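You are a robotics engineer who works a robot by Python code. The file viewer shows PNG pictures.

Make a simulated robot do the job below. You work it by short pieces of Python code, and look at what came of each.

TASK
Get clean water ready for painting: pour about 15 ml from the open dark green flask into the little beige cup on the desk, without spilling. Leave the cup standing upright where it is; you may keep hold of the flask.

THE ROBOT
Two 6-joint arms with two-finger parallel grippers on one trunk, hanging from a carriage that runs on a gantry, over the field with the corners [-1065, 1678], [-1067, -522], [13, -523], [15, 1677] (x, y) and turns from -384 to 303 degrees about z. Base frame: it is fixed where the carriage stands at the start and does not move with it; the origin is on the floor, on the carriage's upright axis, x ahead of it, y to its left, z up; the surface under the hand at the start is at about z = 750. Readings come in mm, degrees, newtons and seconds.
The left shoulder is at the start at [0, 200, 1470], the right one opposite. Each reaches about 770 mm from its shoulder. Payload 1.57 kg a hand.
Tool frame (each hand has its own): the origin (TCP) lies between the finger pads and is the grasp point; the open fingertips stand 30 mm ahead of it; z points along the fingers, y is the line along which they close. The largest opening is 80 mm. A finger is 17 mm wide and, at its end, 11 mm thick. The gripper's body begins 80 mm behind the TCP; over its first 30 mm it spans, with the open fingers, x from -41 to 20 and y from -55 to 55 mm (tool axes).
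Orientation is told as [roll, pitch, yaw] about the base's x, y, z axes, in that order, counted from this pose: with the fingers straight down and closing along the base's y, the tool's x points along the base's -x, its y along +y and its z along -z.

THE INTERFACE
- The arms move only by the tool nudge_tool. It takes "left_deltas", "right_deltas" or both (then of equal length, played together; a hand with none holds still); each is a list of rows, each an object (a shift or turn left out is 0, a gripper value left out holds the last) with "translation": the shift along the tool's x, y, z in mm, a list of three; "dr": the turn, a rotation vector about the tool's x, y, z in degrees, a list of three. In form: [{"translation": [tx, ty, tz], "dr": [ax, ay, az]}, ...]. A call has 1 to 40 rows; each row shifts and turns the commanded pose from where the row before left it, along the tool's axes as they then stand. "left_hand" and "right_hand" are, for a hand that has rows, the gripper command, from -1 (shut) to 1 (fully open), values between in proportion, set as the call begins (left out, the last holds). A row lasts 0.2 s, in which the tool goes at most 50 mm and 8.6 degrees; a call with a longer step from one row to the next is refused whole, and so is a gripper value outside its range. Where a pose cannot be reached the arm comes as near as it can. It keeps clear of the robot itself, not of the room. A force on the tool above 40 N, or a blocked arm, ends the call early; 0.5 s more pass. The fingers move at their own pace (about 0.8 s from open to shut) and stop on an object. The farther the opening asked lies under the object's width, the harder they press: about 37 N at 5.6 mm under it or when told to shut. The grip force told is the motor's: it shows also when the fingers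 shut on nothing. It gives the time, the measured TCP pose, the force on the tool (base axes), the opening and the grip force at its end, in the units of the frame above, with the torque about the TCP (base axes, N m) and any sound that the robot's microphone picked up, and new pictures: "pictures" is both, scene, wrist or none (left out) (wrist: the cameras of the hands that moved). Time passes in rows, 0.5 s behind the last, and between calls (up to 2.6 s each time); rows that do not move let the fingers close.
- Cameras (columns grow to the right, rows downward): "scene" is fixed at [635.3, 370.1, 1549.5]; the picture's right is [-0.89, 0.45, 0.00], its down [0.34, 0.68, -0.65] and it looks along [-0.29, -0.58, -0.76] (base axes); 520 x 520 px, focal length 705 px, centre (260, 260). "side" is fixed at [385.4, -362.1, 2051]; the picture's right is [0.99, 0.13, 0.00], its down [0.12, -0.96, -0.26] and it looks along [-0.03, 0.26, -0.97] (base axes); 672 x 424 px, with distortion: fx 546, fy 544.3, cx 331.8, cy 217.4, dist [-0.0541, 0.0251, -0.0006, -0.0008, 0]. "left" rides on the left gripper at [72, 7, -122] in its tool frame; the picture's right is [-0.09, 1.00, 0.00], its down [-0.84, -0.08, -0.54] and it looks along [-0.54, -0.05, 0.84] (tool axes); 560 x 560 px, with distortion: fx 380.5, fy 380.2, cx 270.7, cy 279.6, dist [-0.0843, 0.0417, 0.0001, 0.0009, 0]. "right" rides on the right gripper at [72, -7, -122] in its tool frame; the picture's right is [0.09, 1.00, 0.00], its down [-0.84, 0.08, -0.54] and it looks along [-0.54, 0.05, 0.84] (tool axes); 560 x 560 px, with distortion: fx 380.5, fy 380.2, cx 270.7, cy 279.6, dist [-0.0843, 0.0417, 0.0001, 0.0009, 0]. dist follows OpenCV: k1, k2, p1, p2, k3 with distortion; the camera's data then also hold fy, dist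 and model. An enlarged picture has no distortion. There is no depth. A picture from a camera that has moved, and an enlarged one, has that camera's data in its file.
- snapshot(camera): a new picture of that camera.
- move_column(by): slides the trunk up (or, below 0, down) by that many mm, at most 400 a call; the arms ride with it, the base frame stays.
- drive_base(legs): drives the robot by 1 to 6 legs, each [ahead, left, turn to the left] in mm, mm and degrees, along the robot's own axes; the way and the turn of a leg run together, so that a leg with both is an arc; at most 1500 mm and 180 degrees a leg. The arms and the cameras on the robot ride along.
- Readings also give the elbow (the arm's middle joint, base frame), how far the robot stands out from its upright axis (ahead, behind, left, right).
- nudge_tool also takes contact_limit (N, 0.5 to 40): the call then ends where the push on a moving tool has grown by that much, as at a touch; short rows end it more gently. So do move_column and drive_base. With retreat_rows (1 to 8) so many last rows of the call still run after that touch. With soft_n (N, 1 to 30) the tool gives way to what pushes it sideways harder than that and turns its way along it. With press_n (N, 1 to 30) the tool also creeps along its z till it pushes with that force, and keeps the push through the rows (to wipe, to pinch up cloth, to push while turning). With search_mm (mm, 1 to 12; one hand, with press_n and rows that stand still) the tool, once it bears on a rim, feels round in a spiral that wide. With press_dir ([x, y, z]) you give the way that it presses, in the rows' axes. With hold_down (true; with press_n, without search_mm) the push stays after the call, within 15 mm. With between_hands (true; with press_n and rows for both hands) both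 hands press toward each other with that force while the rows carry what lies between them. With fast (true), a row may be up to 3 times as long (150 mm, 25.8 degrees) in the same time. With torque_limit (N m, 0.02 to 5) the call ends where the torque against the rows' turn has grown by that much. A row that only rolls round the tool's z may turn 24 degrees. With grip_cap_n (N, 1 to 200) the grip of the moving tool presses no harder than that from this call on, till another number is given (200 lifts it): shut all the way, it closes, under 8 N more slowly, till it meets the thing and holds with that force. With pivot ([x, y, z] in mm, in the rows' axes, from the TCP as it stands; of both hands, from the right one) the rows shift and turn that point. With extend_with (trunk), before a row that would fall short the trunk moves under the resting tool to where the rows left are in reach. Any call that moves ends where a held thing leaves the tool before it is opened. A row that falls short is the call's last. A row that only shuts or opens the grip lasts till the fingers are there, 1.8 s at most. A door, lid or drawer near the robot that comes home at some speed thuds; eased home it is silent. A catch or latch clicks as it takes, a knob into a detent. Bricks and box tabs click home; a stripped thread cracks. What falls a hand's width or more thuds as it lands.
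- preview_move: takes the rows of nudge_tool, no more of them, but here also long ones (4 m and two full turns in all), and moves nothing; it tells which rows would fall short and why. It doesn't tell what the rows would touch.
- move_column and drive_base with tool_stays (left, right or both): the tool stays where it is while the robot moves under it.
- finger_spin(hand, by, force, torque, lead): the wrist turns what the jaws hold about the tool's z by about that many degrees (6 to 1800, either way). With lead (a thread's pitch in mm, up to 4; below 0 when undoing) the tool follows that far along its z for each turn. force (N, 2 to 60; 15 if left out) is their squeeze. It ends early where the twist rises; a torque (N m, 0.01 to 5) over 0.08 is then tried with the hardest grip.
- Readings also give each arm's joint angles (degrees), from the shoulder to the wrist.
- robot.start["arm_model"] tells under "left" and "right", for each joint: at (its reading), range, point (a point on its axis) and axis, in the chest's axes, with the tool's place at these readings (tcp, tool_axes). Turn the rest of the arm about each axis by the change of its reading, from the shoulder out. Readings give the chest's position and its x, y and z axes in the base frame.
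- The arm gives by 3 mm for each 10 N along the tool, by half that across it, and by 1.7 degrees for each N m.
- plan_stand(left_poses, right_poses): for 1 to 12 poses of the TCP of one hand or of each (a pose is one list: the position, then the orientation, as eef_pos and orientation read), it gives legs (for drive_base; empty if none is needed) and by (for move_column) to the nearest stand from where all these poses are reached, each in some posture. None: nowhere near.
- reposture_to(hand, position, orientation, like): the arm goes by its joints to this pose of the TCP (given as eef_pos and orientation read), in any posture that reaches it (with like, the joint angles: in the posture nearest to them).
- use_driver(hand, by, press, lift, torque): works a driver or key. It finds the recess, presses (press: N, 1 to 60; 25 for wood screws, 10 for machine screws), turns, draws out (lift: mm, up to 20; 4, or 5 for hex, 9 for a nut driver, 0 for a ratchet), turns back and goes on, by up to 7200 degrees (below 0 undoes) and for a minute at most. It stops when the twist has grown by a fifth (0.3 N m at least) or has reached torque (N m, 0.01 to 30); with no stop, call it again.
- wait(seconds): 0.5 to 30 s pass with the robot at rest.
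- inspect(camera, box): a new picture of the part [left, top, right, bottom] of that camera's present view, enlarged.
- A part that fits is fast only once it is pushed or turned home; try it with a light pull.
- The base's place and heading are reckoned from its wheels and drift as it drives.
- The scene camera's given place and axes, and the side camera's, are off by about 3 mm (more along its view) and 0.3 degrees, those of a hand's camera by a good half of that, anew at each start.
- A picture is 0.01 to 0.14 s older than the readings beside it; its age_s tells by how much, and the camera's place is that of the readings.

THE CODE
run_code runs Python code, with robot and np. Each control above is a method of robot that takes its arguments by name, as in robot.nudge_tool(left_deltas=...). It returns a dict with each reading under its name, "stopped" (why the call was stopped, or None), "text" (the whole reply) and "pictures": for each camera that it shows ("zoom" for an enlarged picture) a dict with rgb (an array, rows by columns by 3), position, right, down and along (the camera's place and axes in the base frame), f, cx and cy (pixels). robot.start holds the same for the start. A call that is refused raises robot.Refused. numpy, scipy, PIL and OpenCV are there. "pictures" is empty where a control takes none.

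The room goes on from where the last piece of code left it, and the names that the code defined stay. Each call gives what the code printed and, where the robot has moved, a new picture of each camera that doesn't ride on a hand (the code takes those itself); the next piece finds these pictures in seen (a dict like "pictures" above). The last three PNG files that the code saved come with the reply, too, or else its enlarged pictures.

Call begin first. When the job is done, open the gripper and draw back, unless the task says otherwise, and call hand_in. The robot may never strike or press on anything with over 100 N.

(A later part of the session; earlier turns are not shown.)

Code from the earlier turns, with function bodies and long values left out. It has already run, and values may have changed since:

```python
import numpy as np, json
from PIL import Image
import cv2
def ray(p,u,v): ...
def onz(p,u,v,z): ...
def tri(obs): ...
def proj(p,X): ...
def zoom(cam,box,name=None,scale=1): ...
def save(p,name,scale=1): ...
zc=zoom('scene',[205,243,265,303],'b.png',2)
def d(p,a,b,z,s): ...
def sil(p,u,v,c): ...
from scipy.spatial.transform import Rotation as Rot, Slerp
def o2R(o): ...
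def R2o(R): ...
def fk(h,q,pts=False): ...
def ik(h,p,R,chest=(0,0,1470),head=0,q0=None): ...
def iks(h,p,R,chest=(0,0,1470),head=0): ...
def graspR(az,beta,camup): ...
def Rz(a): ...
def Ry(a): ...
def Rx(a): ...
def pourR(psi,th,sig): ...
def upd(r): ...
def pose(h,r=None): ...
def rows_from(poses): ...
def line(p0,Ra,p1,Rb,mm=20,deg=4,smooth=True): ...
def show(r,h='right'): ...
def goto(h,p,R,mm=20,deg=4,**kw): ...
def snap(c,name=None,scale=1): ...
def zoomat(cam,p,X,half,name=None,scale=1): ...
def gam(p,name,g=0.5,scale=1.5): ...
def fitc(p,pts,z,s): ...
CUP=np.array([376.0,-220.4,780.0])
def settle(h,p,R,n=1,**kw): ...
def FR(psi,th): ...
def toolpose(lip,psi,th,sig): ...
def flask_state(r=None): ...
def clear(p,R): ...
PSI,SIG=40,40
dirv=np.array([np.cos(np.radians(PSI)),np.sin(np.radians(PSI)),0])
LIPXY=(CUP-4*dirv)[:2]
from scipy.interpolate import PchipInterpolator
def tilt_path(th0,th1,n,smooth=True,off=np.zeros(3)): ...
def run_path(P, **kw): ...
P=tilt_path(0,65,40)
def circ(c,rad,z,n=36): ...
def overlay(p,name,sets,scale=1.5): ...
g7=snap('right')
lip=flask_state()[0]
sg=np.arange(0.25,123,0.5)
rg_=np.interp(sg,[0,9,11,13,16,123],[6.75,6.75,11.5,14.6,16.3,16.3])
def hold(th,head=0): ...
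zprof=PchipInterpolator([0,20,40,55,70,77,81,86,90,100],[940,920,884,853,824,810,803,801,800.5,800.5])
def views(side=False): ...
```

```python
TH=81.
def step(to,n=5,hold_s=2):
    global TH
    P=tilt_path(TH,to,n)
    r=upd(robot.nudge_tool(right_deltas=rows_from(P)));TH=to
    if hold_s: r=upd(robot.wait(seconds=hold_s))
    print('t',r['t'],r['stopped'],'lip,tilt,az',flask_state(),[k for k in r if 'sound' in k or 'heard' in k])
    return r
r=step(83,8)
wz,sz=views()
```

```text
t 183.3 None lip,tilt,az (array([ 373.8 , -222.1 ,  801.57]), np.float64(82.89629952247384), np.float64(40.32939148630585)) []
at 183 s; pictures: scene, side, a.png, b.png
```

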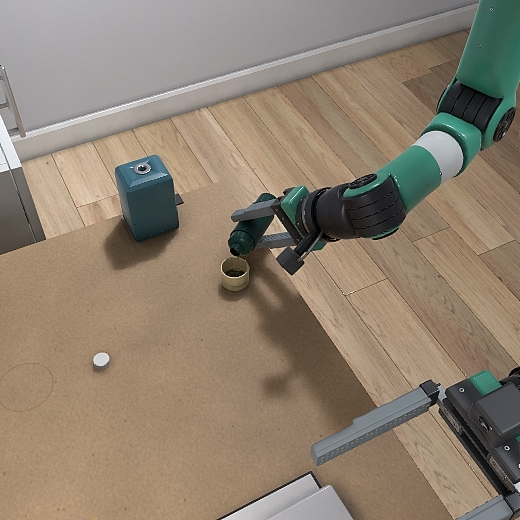

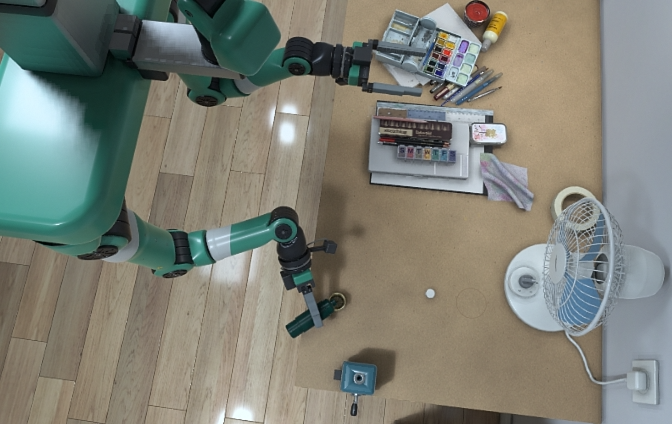

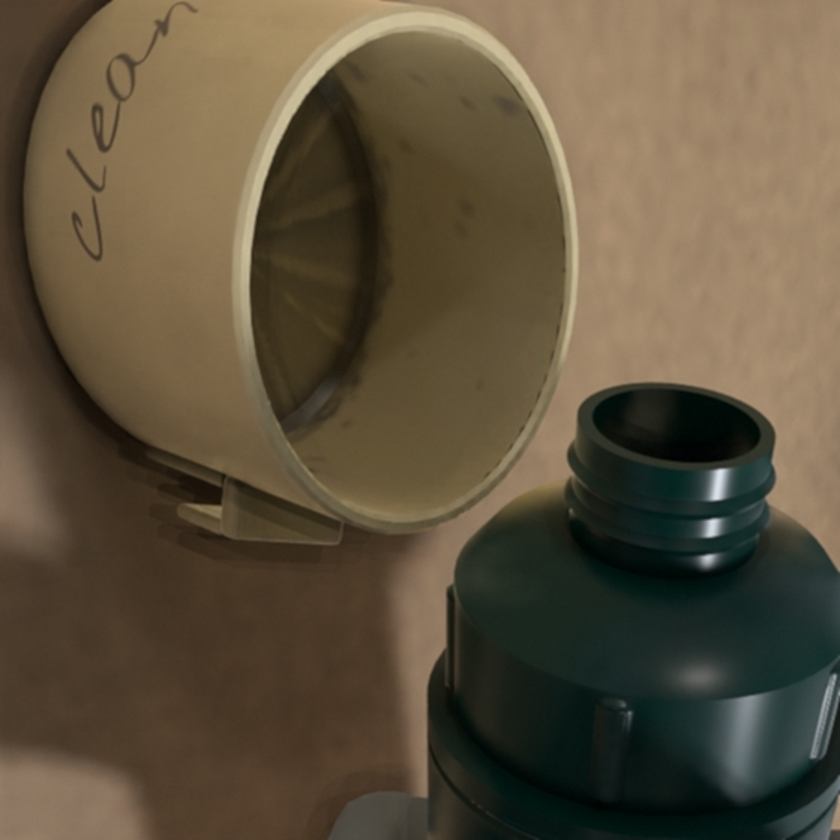

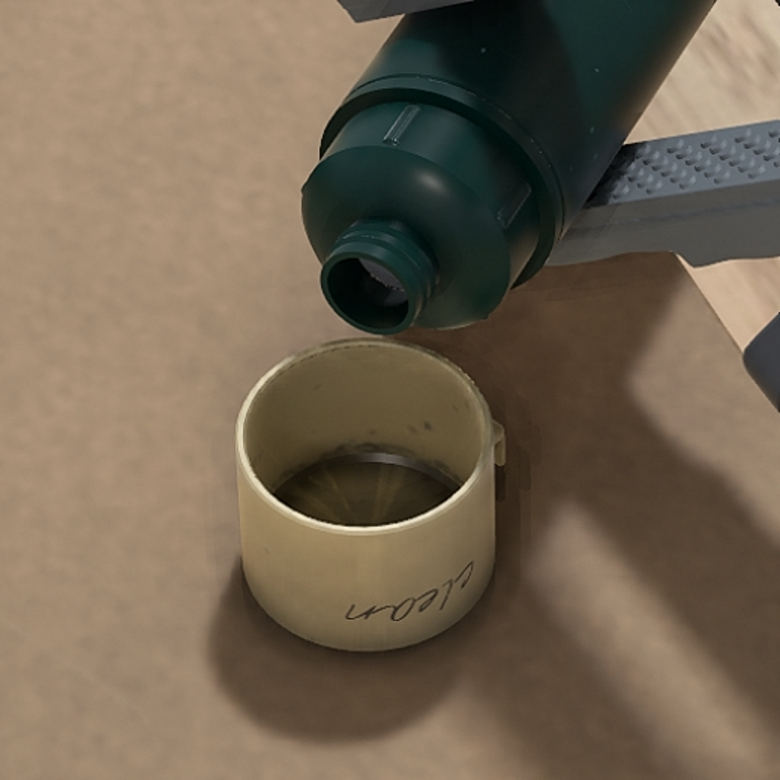

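```python
r=step(84.3,6,1)
wz,sz=views()
```

```text
t 185.9 None lip,tilt,az (array([ 372.73, -223.6 ,  801.93]), np.float64(84.42590272343), np.float64(40.14678524940315)) []
at 188 s; pictures: scene, side, a.png, b.png
```

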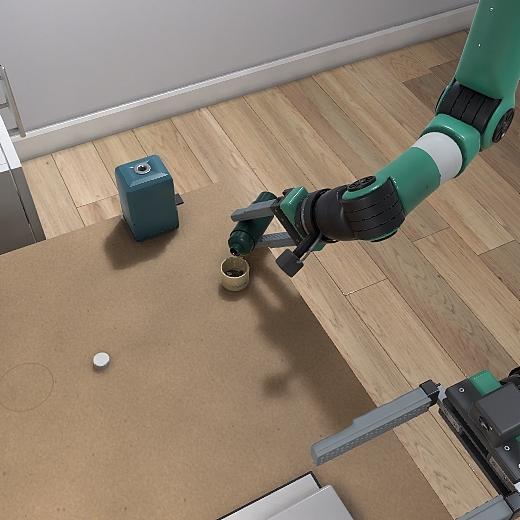

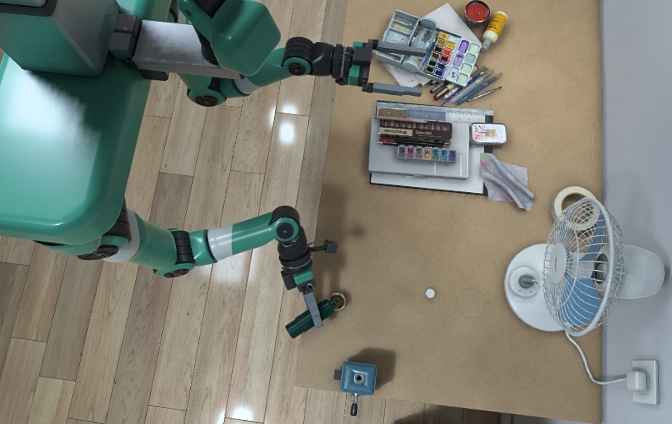

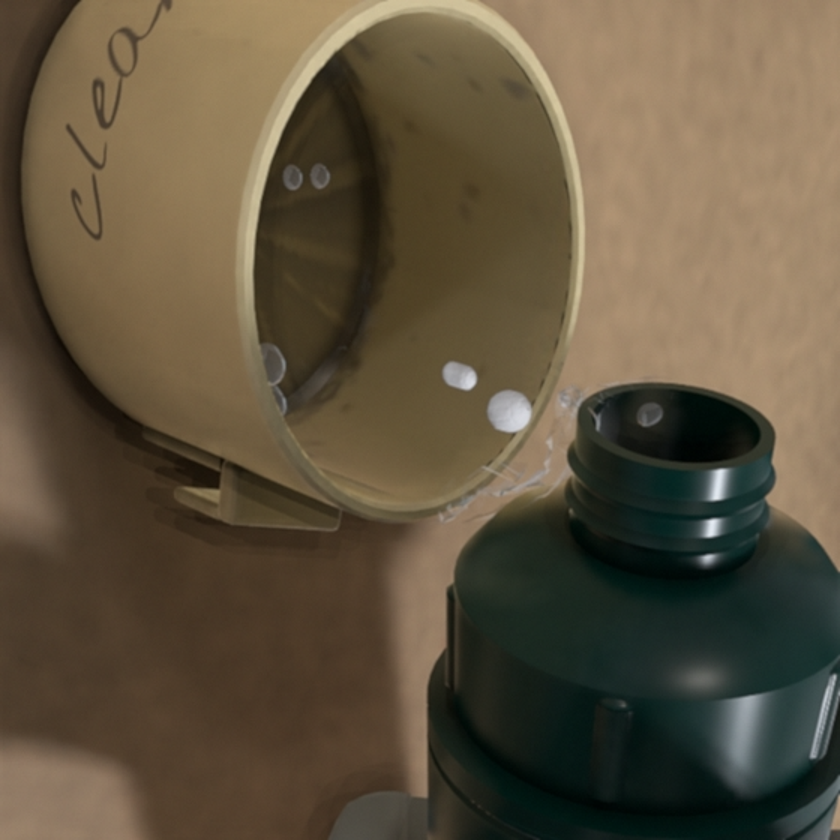

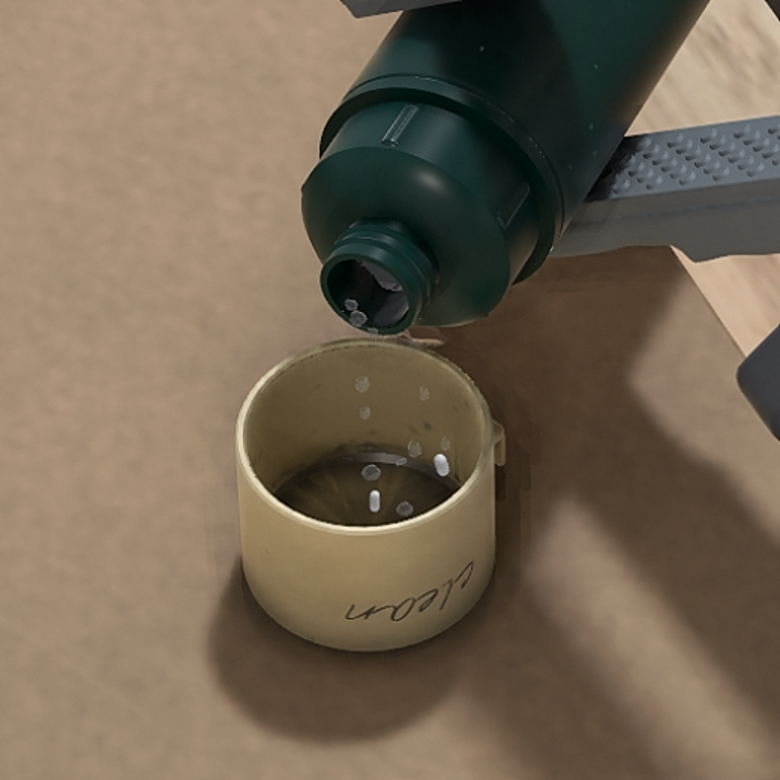

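```python
wz_d,sz_d=wz,sz;st_d=flask_state()
A_=toolpose(np.r_[LIPXY,zprof(TH)],PSI,TH,SIG)
LIPXY=(CUP+4*dirv)[:2]
B_=toolpose(np.r_[LIPXY,zprof(81.5)],PSI,81.5,SIG);TH=81.5
r=upd(robot.nudge_tool(right_deltas=rows_from(line(*A_,*B_,mm=3,deg=1))));show(r)
r=upd(robot.wait(seconds=2));print(flask_state(),clear(*pose('right')))
X,e=tri([(wz_d,445/1.5,518/1.5),(sz_d,443/1.5,343/1.5)]);print('dribble end',X,e,'rel lip along',(X-st_d[0])@dirv,'lat',np.cross(dirv,X-st_d[0])[2])
wz=zoom('right',[90,0,330,240],'a.png',1.5)
sz=zoom('scene',[195,220,280,305],'b.png',1.5)
zoom('side',[305,280,365,325],'c.png',1.3)
```

```text
t 189.4 stop None [332.1, -247.7, 809.2] [49.3, -1.5, -151.2] F [0.5, 0.0, -1.2] T [0.0, 0.02, 0.0] gap 39.5 17.8 q [-22.2, 0.6, 0.0, 97.0, 130.9, 90.9, -11.2]
(array([ 379.32, -219.99,  802.43]), np.float64(81.71970689155796), np.float64(40.07443904368973)) [21.57  5.57 79.5  14.01 23.9  68.45]
dribble end [ 359.69 -226.26  786.9 ] [1.2, 1.2] rel lip along -11.696163862812849 lat 6.338646865019374
at 192 s; pictures: scene, side, a.png, b.png, c.png
```

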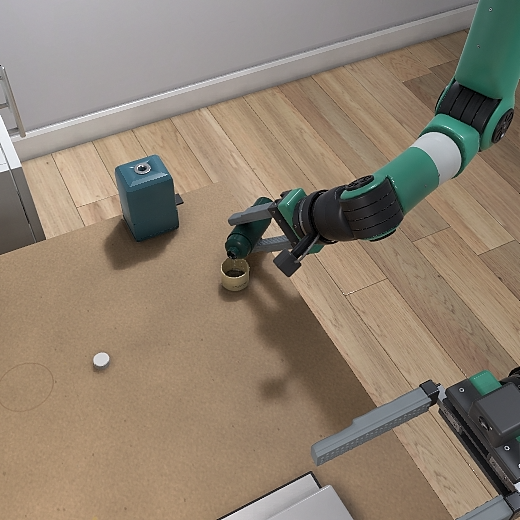

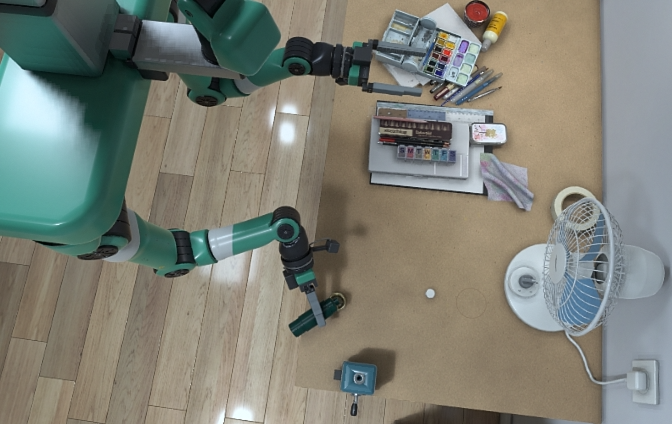

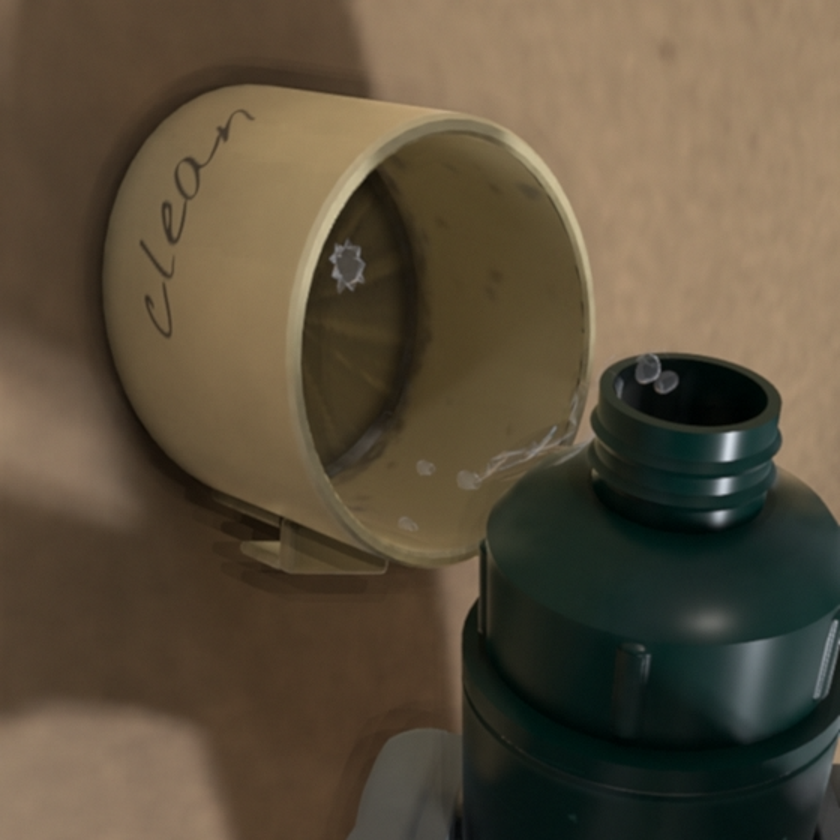

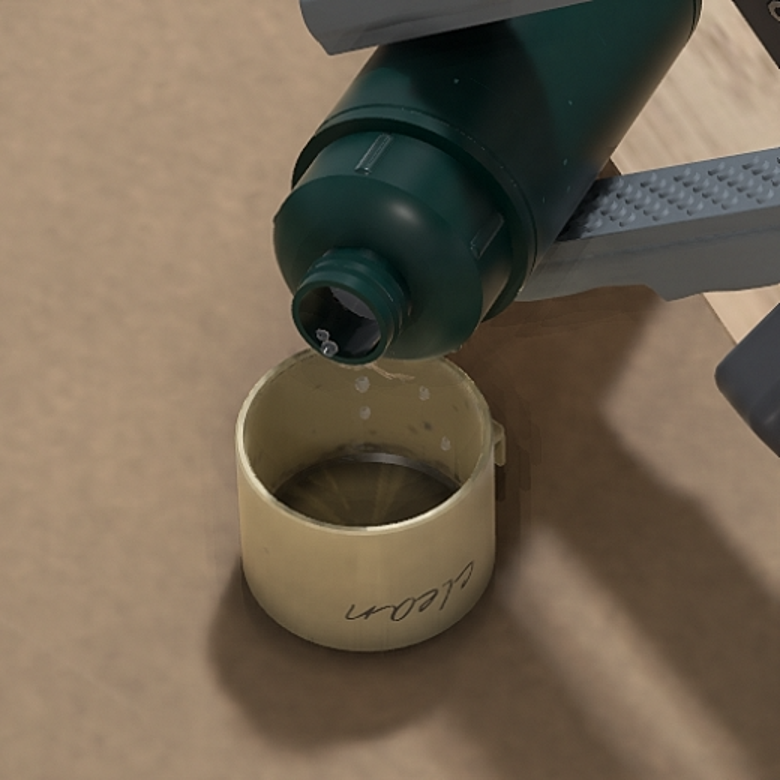

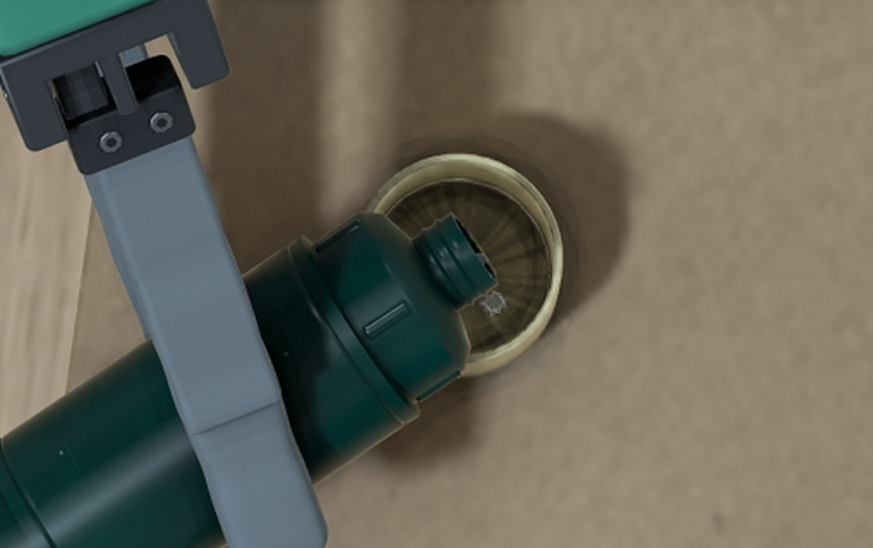

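```python
zprof=PchipInterpolator([0,20,40,55,70,77,81,86,90,100],[940,920,884,853,826,811,803,801,800.5,800.5])
r=step(86.3,5,0)
wA=zoom('right',[90,0,330,240],'a.png',1.5)
r=upd(robot.wait(seconds=1.5));print(r['t'],flask_state())
wB=zoom('right',[90,0,330,240],'b.png',1.5)
sB=zoom('scene',[195,220,280,305],'c.png',1.5)
```

```text
t 193.0 None lip,tilt,az (array([ 378.19, -218.36,  801.32]), np.float64(86.131871276624), np.float64(40.15254858127965)) []
195.7 (array([ 378.39, -218.46,  801.62]), np.float64(86.131871276624), np.float64(40.15254858127965))
at 197 s; pictures: scene, side, a.png, b.png, c.png
```

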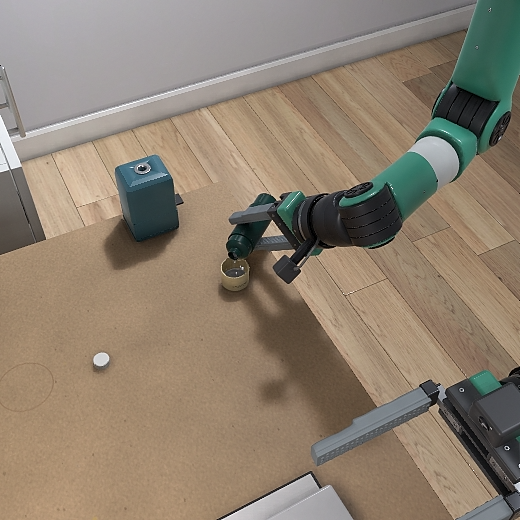

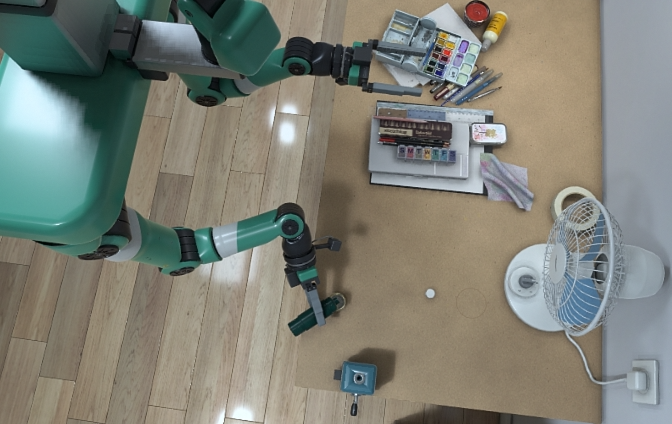

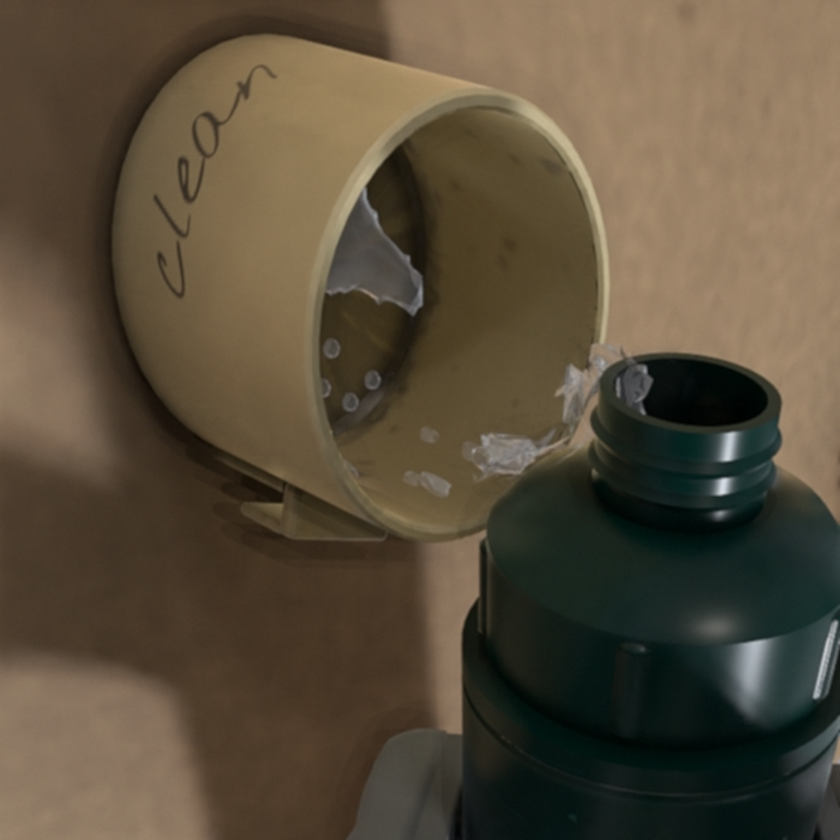

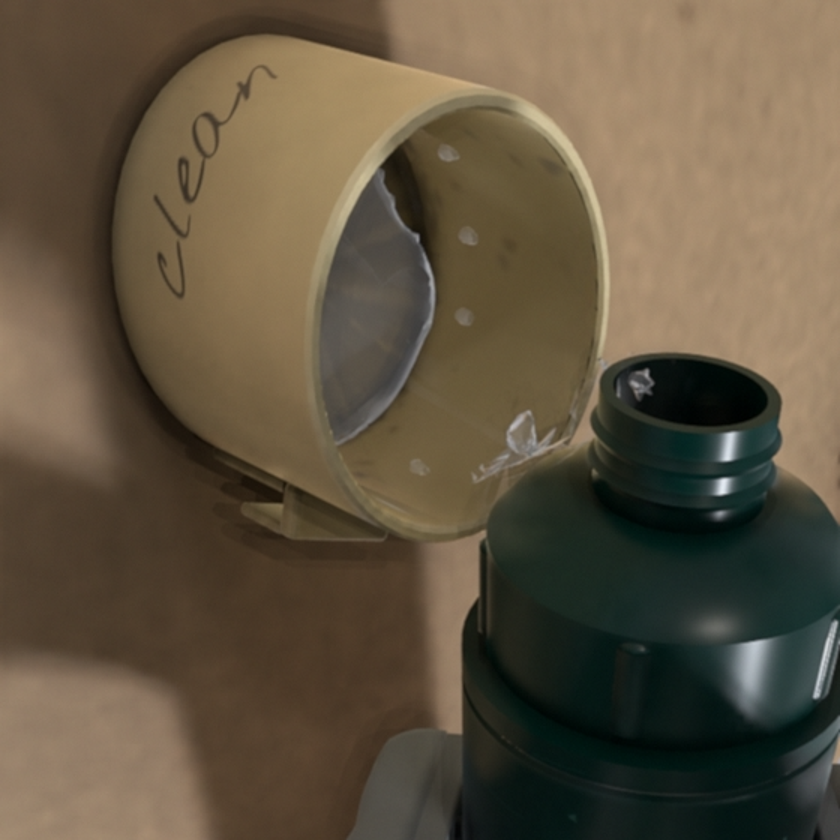

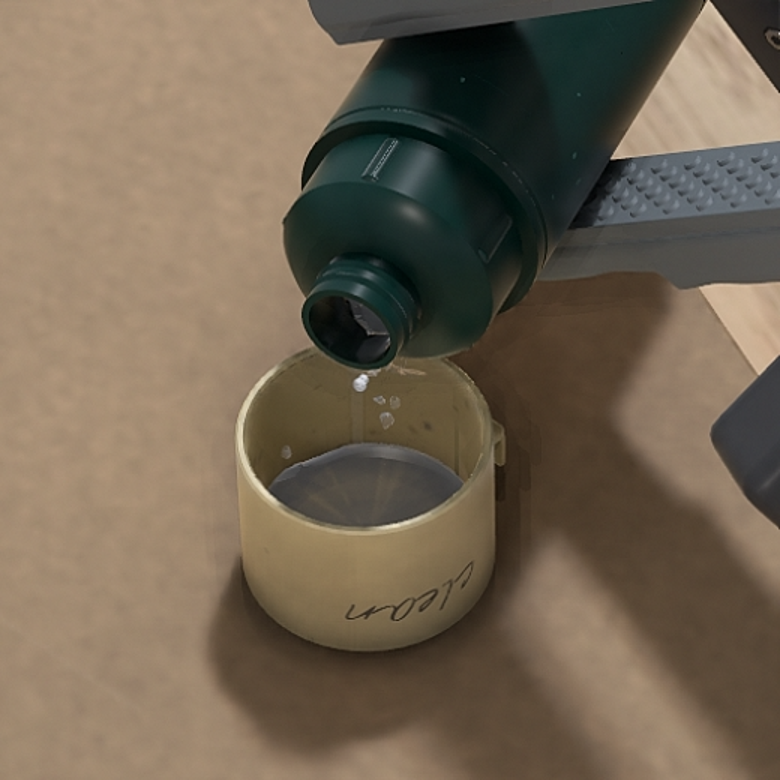

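```python
r=upd(robot.wait(seconds=3));print(r['t'],flask_state())
# rim of the cup as the scene camera sees it (first, empty picture)
ins=[(291,423),(330,325),(420,268),(520,253),(620,273),(710,345),(740,423),(705,515),(620,573),(515,594),(400,570),(320,505)]
CS,RS,res=fitc(zc,ins,780,2);print(CS,RS,res)
def wallz(p,u,v,c,rad):
    o,dd=ray(p,u,v);a_=dd[:2]@dd[:2];oc=o[:2]-c[:2];b_=2*oc@dd[:2];c_=oc@oc-rad**2
    t=(-b_+np.sqrt(b_*b_-4*a_*c_))/(2*a_);return (o+t*dd)[2]
print('floor edge (empty)',wallz(zc,520/2,457/2,CS,RS),wallz(zc,520/2,473/2,CS,RS-1.2))
print('level before',wallz(sB,365/1.5,444/1.5,CS,RS))
SBOX=[205,238,265,298]
def look():
    w=zoom('right',[130,0,310,180],'a.png',1.5)
    sz=zoom('scene',SBOX,'b.png',1.5)
    return w,sz
w,sz=look()
print({zz:round(proj(sz,[CS[0]-RS*0.39,CS[1]-RS*0.92,zz])[0,1]*1.5) for zz in range(754,772,2)})
```

```text
203.6 (array([ 378.39, -218.36,  801.62]), np.float64(86.131871276624), np.float64(40.15254858127965))
[ 375.59 -221.82] 18.34 [ 0.03  0.34  0.21 -0.08 -0.22 -0.39  0.19  0.33  0.08 -0.03 -0.19 -0.28]
floor edge (empty) 753.4316876766281 752.7533103991701
level before 755.699089159286
{754: 405, 756: 394, 758: 382, 760: 371, 762: 359, 764: 348, 766: 336, 768: 325, 770: 313}
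at 204 s; pictures: scene, side, a.png, b.png
```

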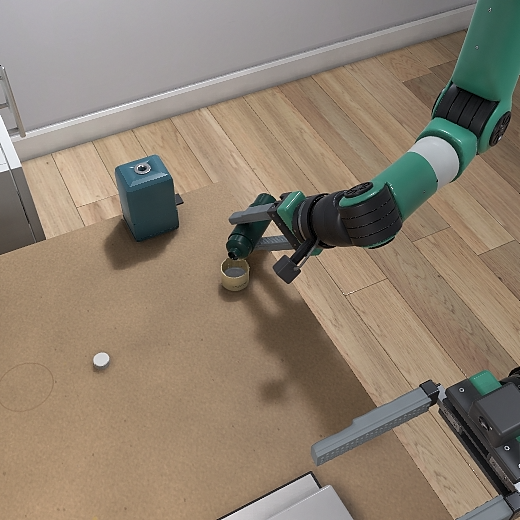

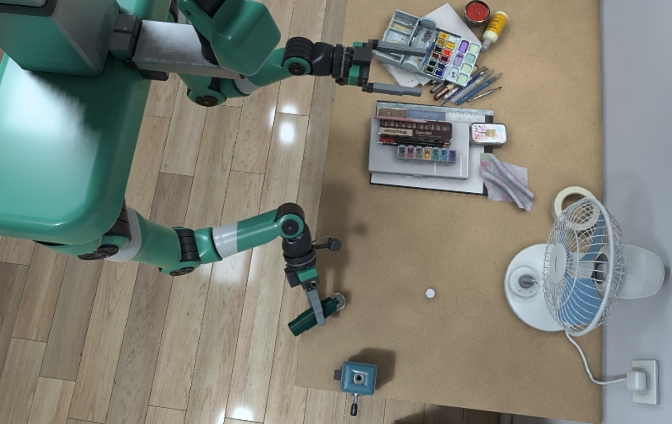

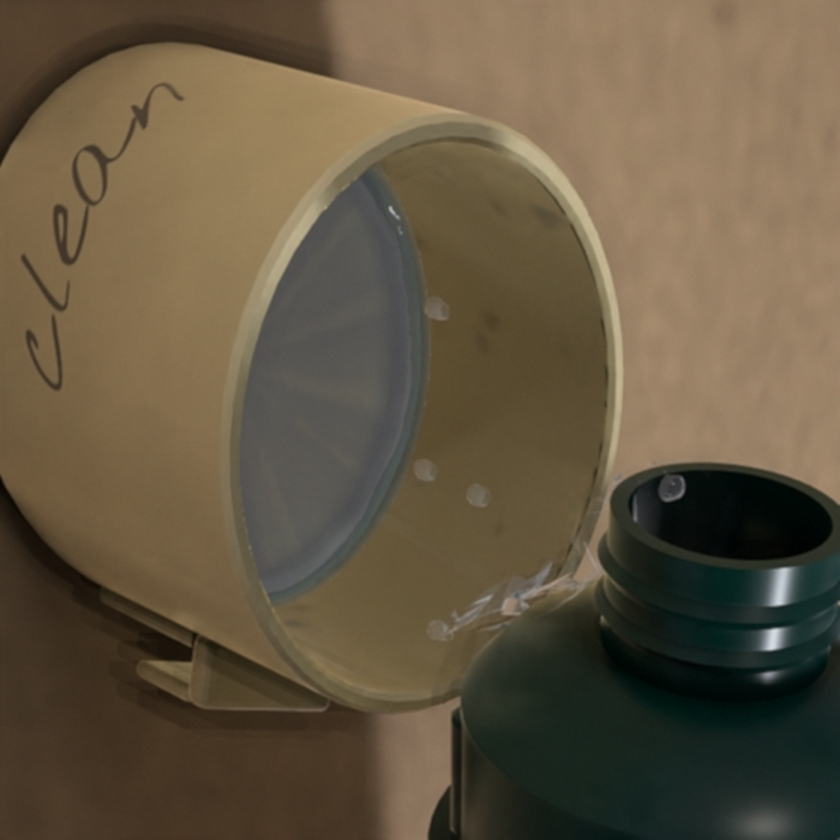

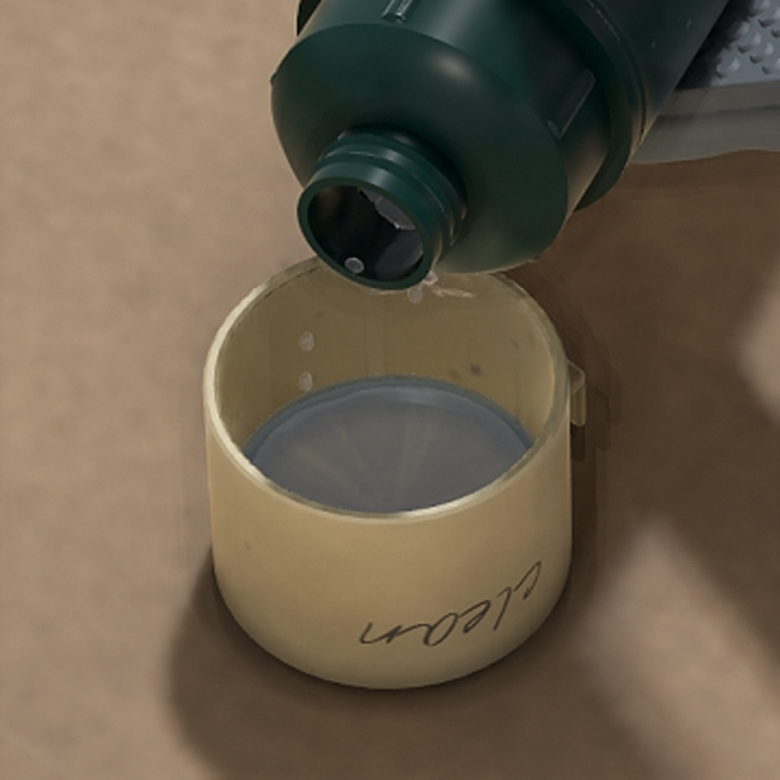

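```python
r=step(87.6,4,0)
w0=zoom('right',[130,0,310,180],'c.png',1.2)
r=upd(robot.wait(seconds=3));print(r['t'],flask_state())
w,sz=look()
```

```text
t 204.7 None lip,tilt,az (array([ 379.27, -219.  ,  801.58]), np.float64(87.50437065258916), np.float64(40.22152956496484)) []
208.8 (array([ 378.97, -219.1 ,  801.48]), np.float64(87.50437065258916), np.float64(40.22152956496484))
at 210 s; pictures: scene, side, c.png, a.png, b.png
```

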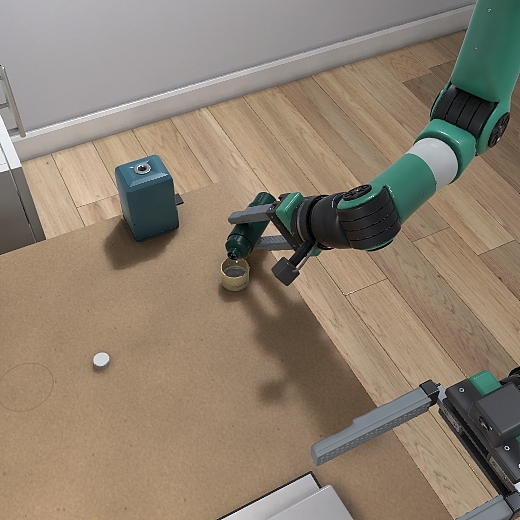

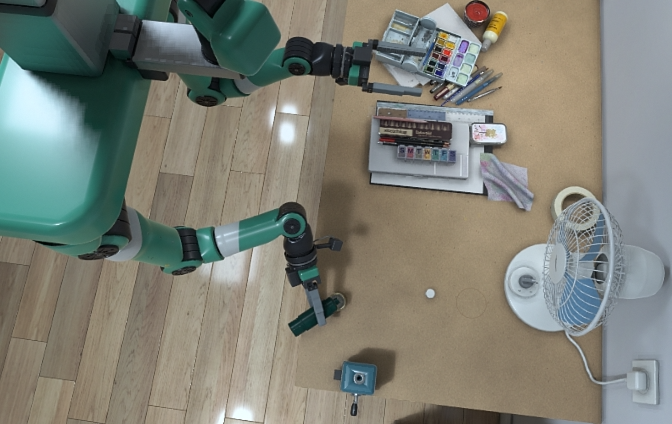

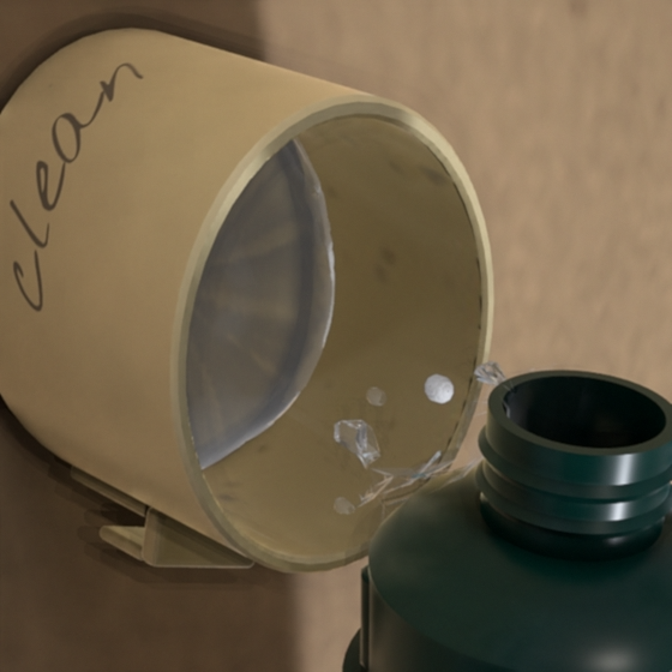

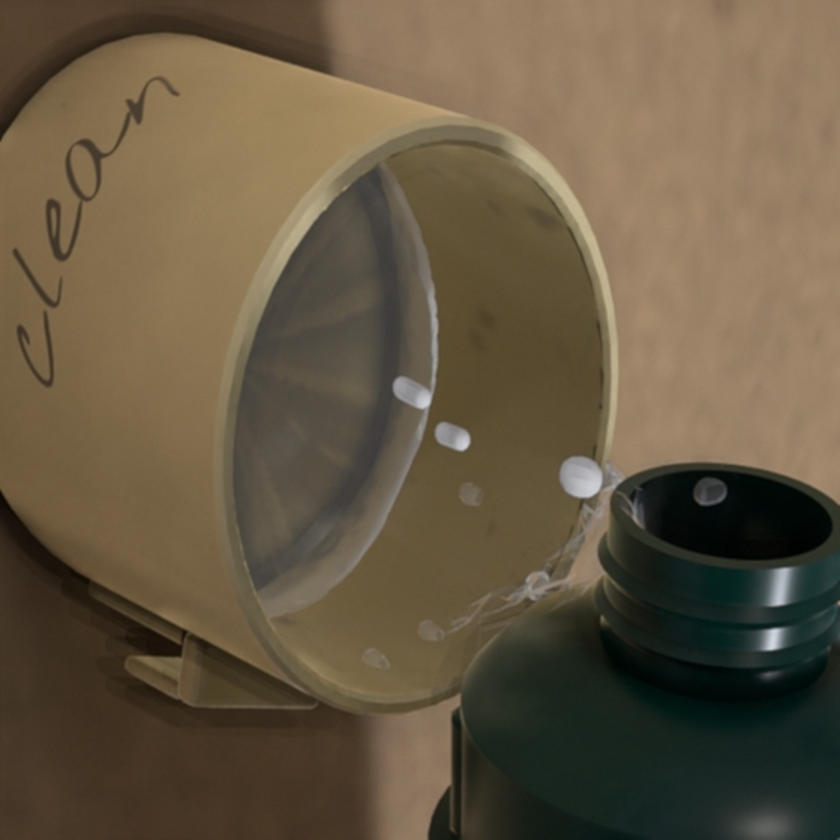

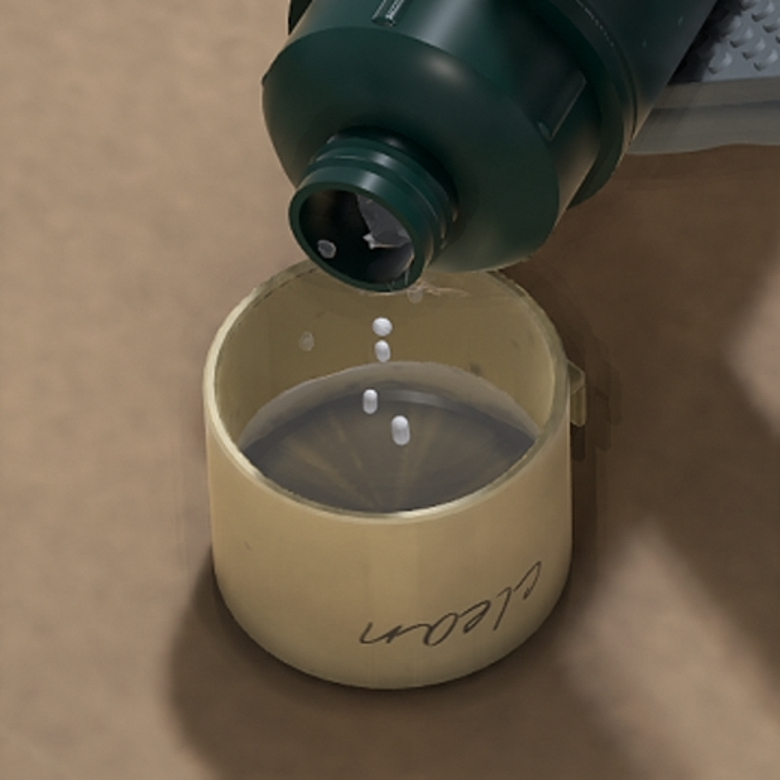

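```python
r=step(88.3,3,0)
r=upd(robot.wait(seconds=4));print(r['t'],flask_state())
w,sz=look()
```

```text
t 214.4 None lip,tilt,az (array([ 380.1 , -219.22,  801.63]), np.float64(88.24938360753261), np.float64(40.2823543050393)) []
218.7 (array([ 380.  , -219.32,  801.63]), np.float64(88.24938360753261), np.float64(40.2823543050393))
at 220 s; pictures: scene, side, a.png, b.png
```

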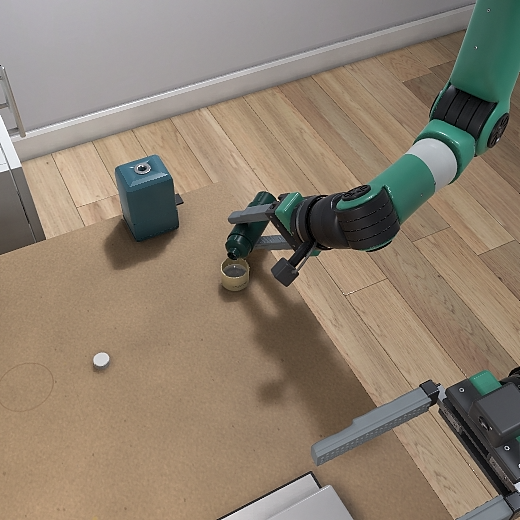

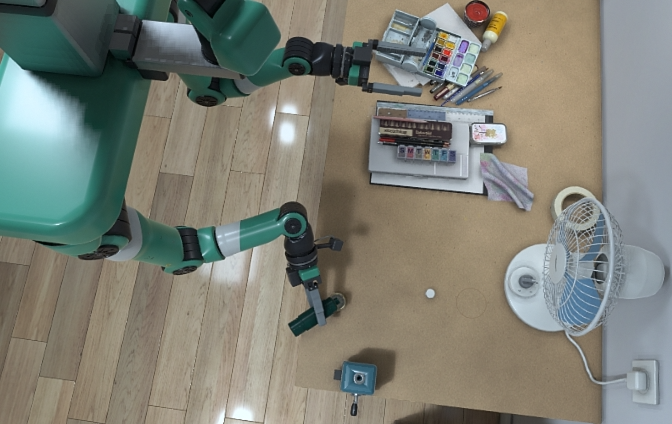

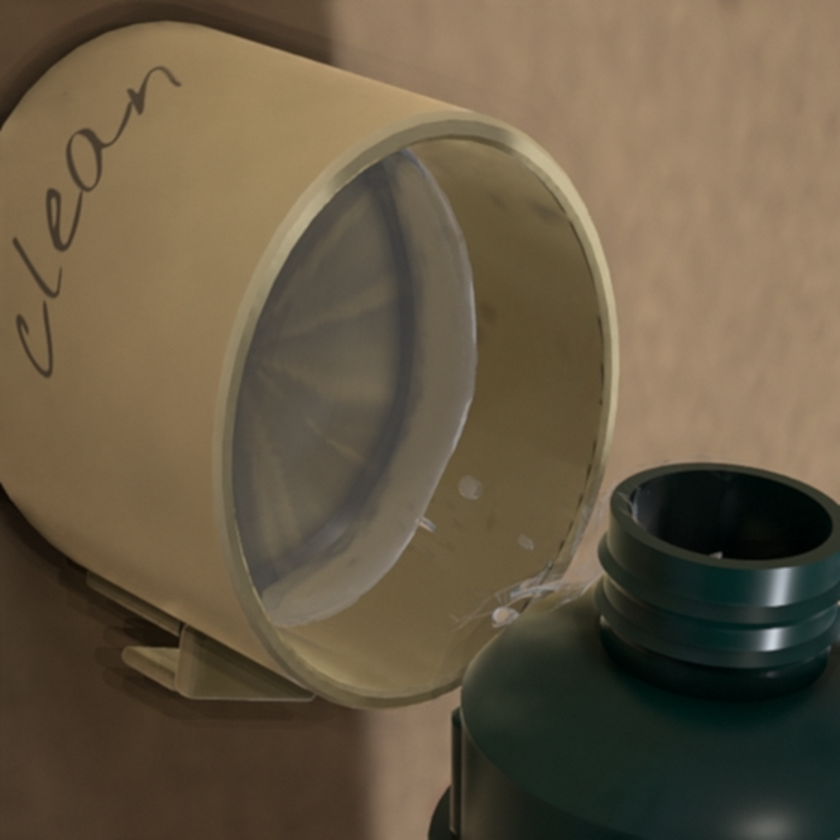

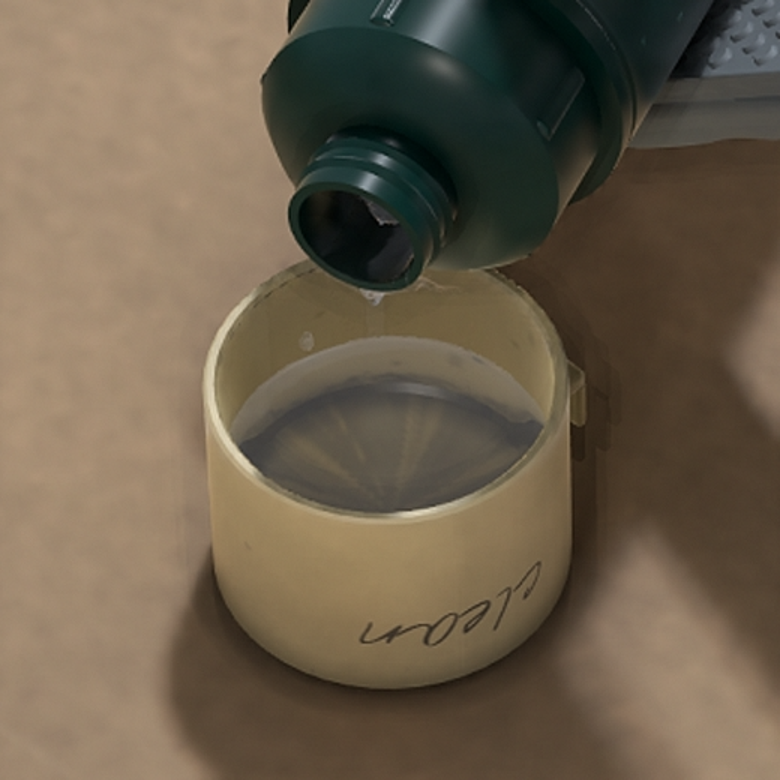

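```python
r=step(86,5,0)
r=upd(robot.wait(seconds=8));print(r['t'],flask_state())
w,sz=look()
```

```text
t 224.9 None lip,tilt,az (array([ 378.53, -219.35,  801.73]), np.float64(86.21035115057346), np.float64(40.03451201605493)) []
233.2 (array([ 378.58, -219.17,  801.53]), np.float64(86.21035115057346), np.float64(40.13451201605496))
at 233 s; pictures: scene, side, a.png, b.png
```

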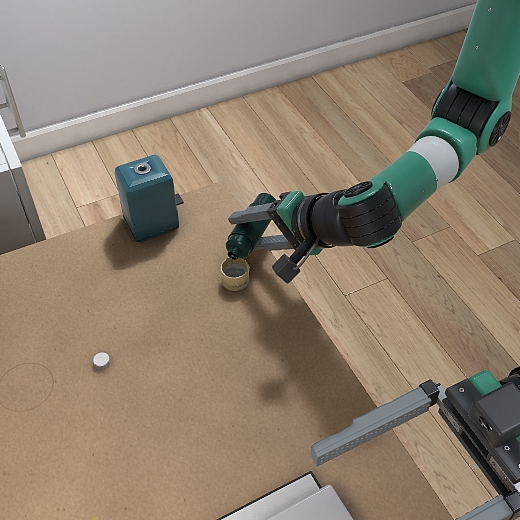

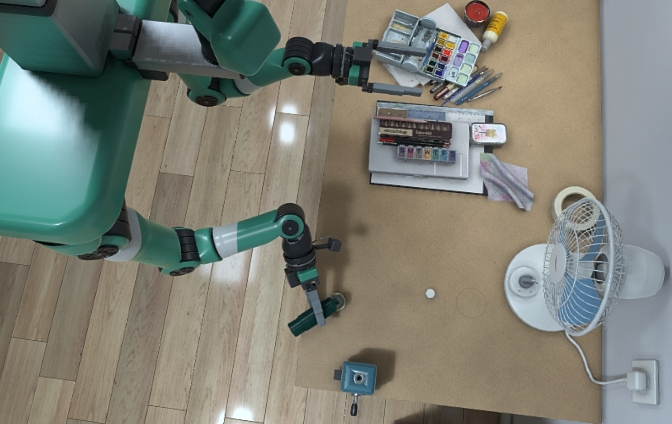

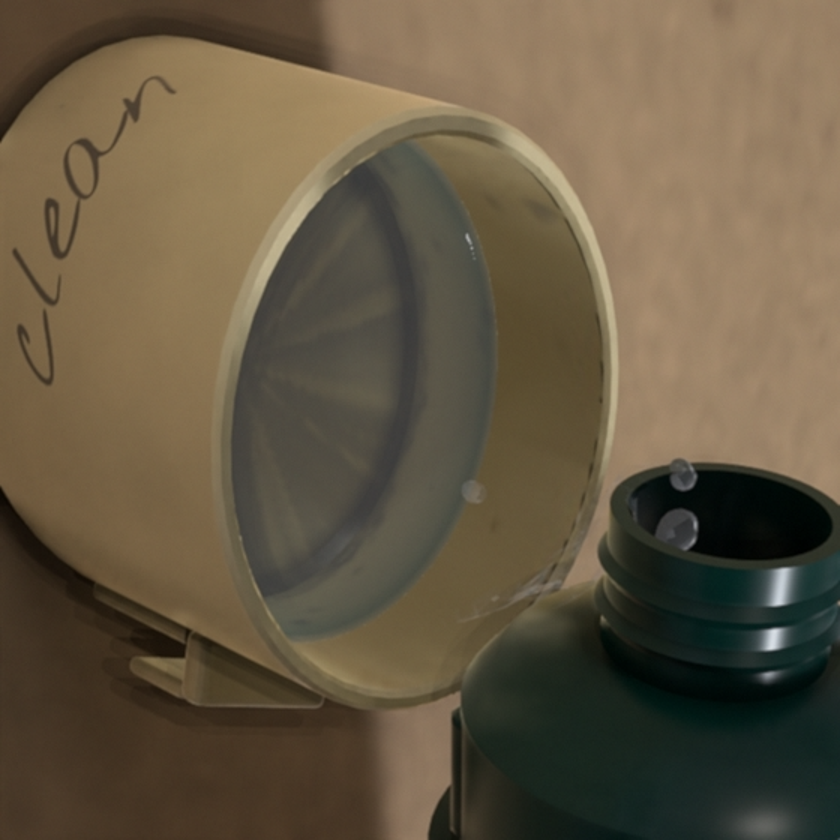

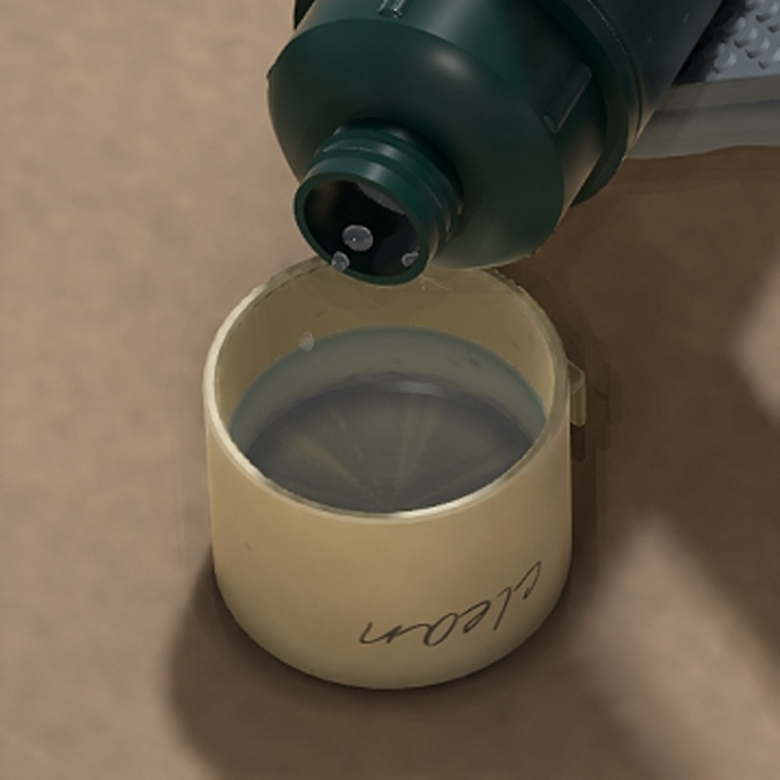

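```python
inw=[(232,440),(250,320),(300,225),(370,158),(445,131),(520,157),(578,235),(603,350),(595,470),(555,575),(390,697),(320,672),(262,590)]
for zr in (779,780,781):
    cW,rW,res=fitc(w,inw,zr,1.5)
    print(zr,cW,rW,np.abs(res).max(),'below rim',[round(zr-wallz(w,u/1.5,v/1.5,cW,rW),1) for u,v in [(440,178),(478,250),(497,350),(486,450),(440,550),(380,612)]])
lv=[wallz(sz,u/1.5,v/1.5,CS,RS) for u,v in [(260,375),(330,333),(388,326),(450,335),(515,371)]];print('scene level',np.array(lv))
print('ml',np.pi*18.35**2*(np.mean(lv)-753.3)/1000)
r=step(78,16,2)
r=run_path(tilt_path(78,45,30));TH=45
r=upd(robot.wait(seconds=2))
w2_=snap('right','a.png',1.5);s2_=zoom('scene',[185,195,295,305],'b.png',1.5)
```

```text
779 [ 377.81 -219.61] 18.72 0.36 below rim [np.float64(13.4), np.float64(12.8), np.float64(12.3), np.float64(12.2), np.float64(12.5), np.float64(12.6)]
780 [ 377.57 -218.61] 18.53 0.35 below rim [np.float64(13.3), np.float64(12.7), np.float64(12.2), np.float64(12.1), np.float64(12.3), np.float64(12.5)]
781 [ 377.32 -217.61] 18.34 0.35 below rim [np.float64(13.2), np.float64(12.5), np.float64(12.0), np.float64(11.9), np.float64(12.2), np.float64(12.4)]
scene level [767.84 768.13 767.73 767.53 767.28]
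ml 15.235344966659856
t 238.7 None lip,tilt,az (array([ 379.03, -219.3 ,  808.39]), np.float64(78.20917823765), np.float64(40.128156422302006)) []
t 244.9 stop None [338.0, -241.3, 846.7] [40.9, 34.4, -153.9] F [-0.7, 0.0, -1.5] T [0.02, -0.02, -0.02] gap 39.4 18.4 q [-14.6, -14.5, 0.0, 119.5, 143.1, 68.3, 4.1]
lip,tilt,az (array([ 380.16, -218.34,  873.86]), np.float64(44.964771695329496), np.float64(39.740424177844254))
at 247 s; pictures: scene, side, a.png, b.png
```

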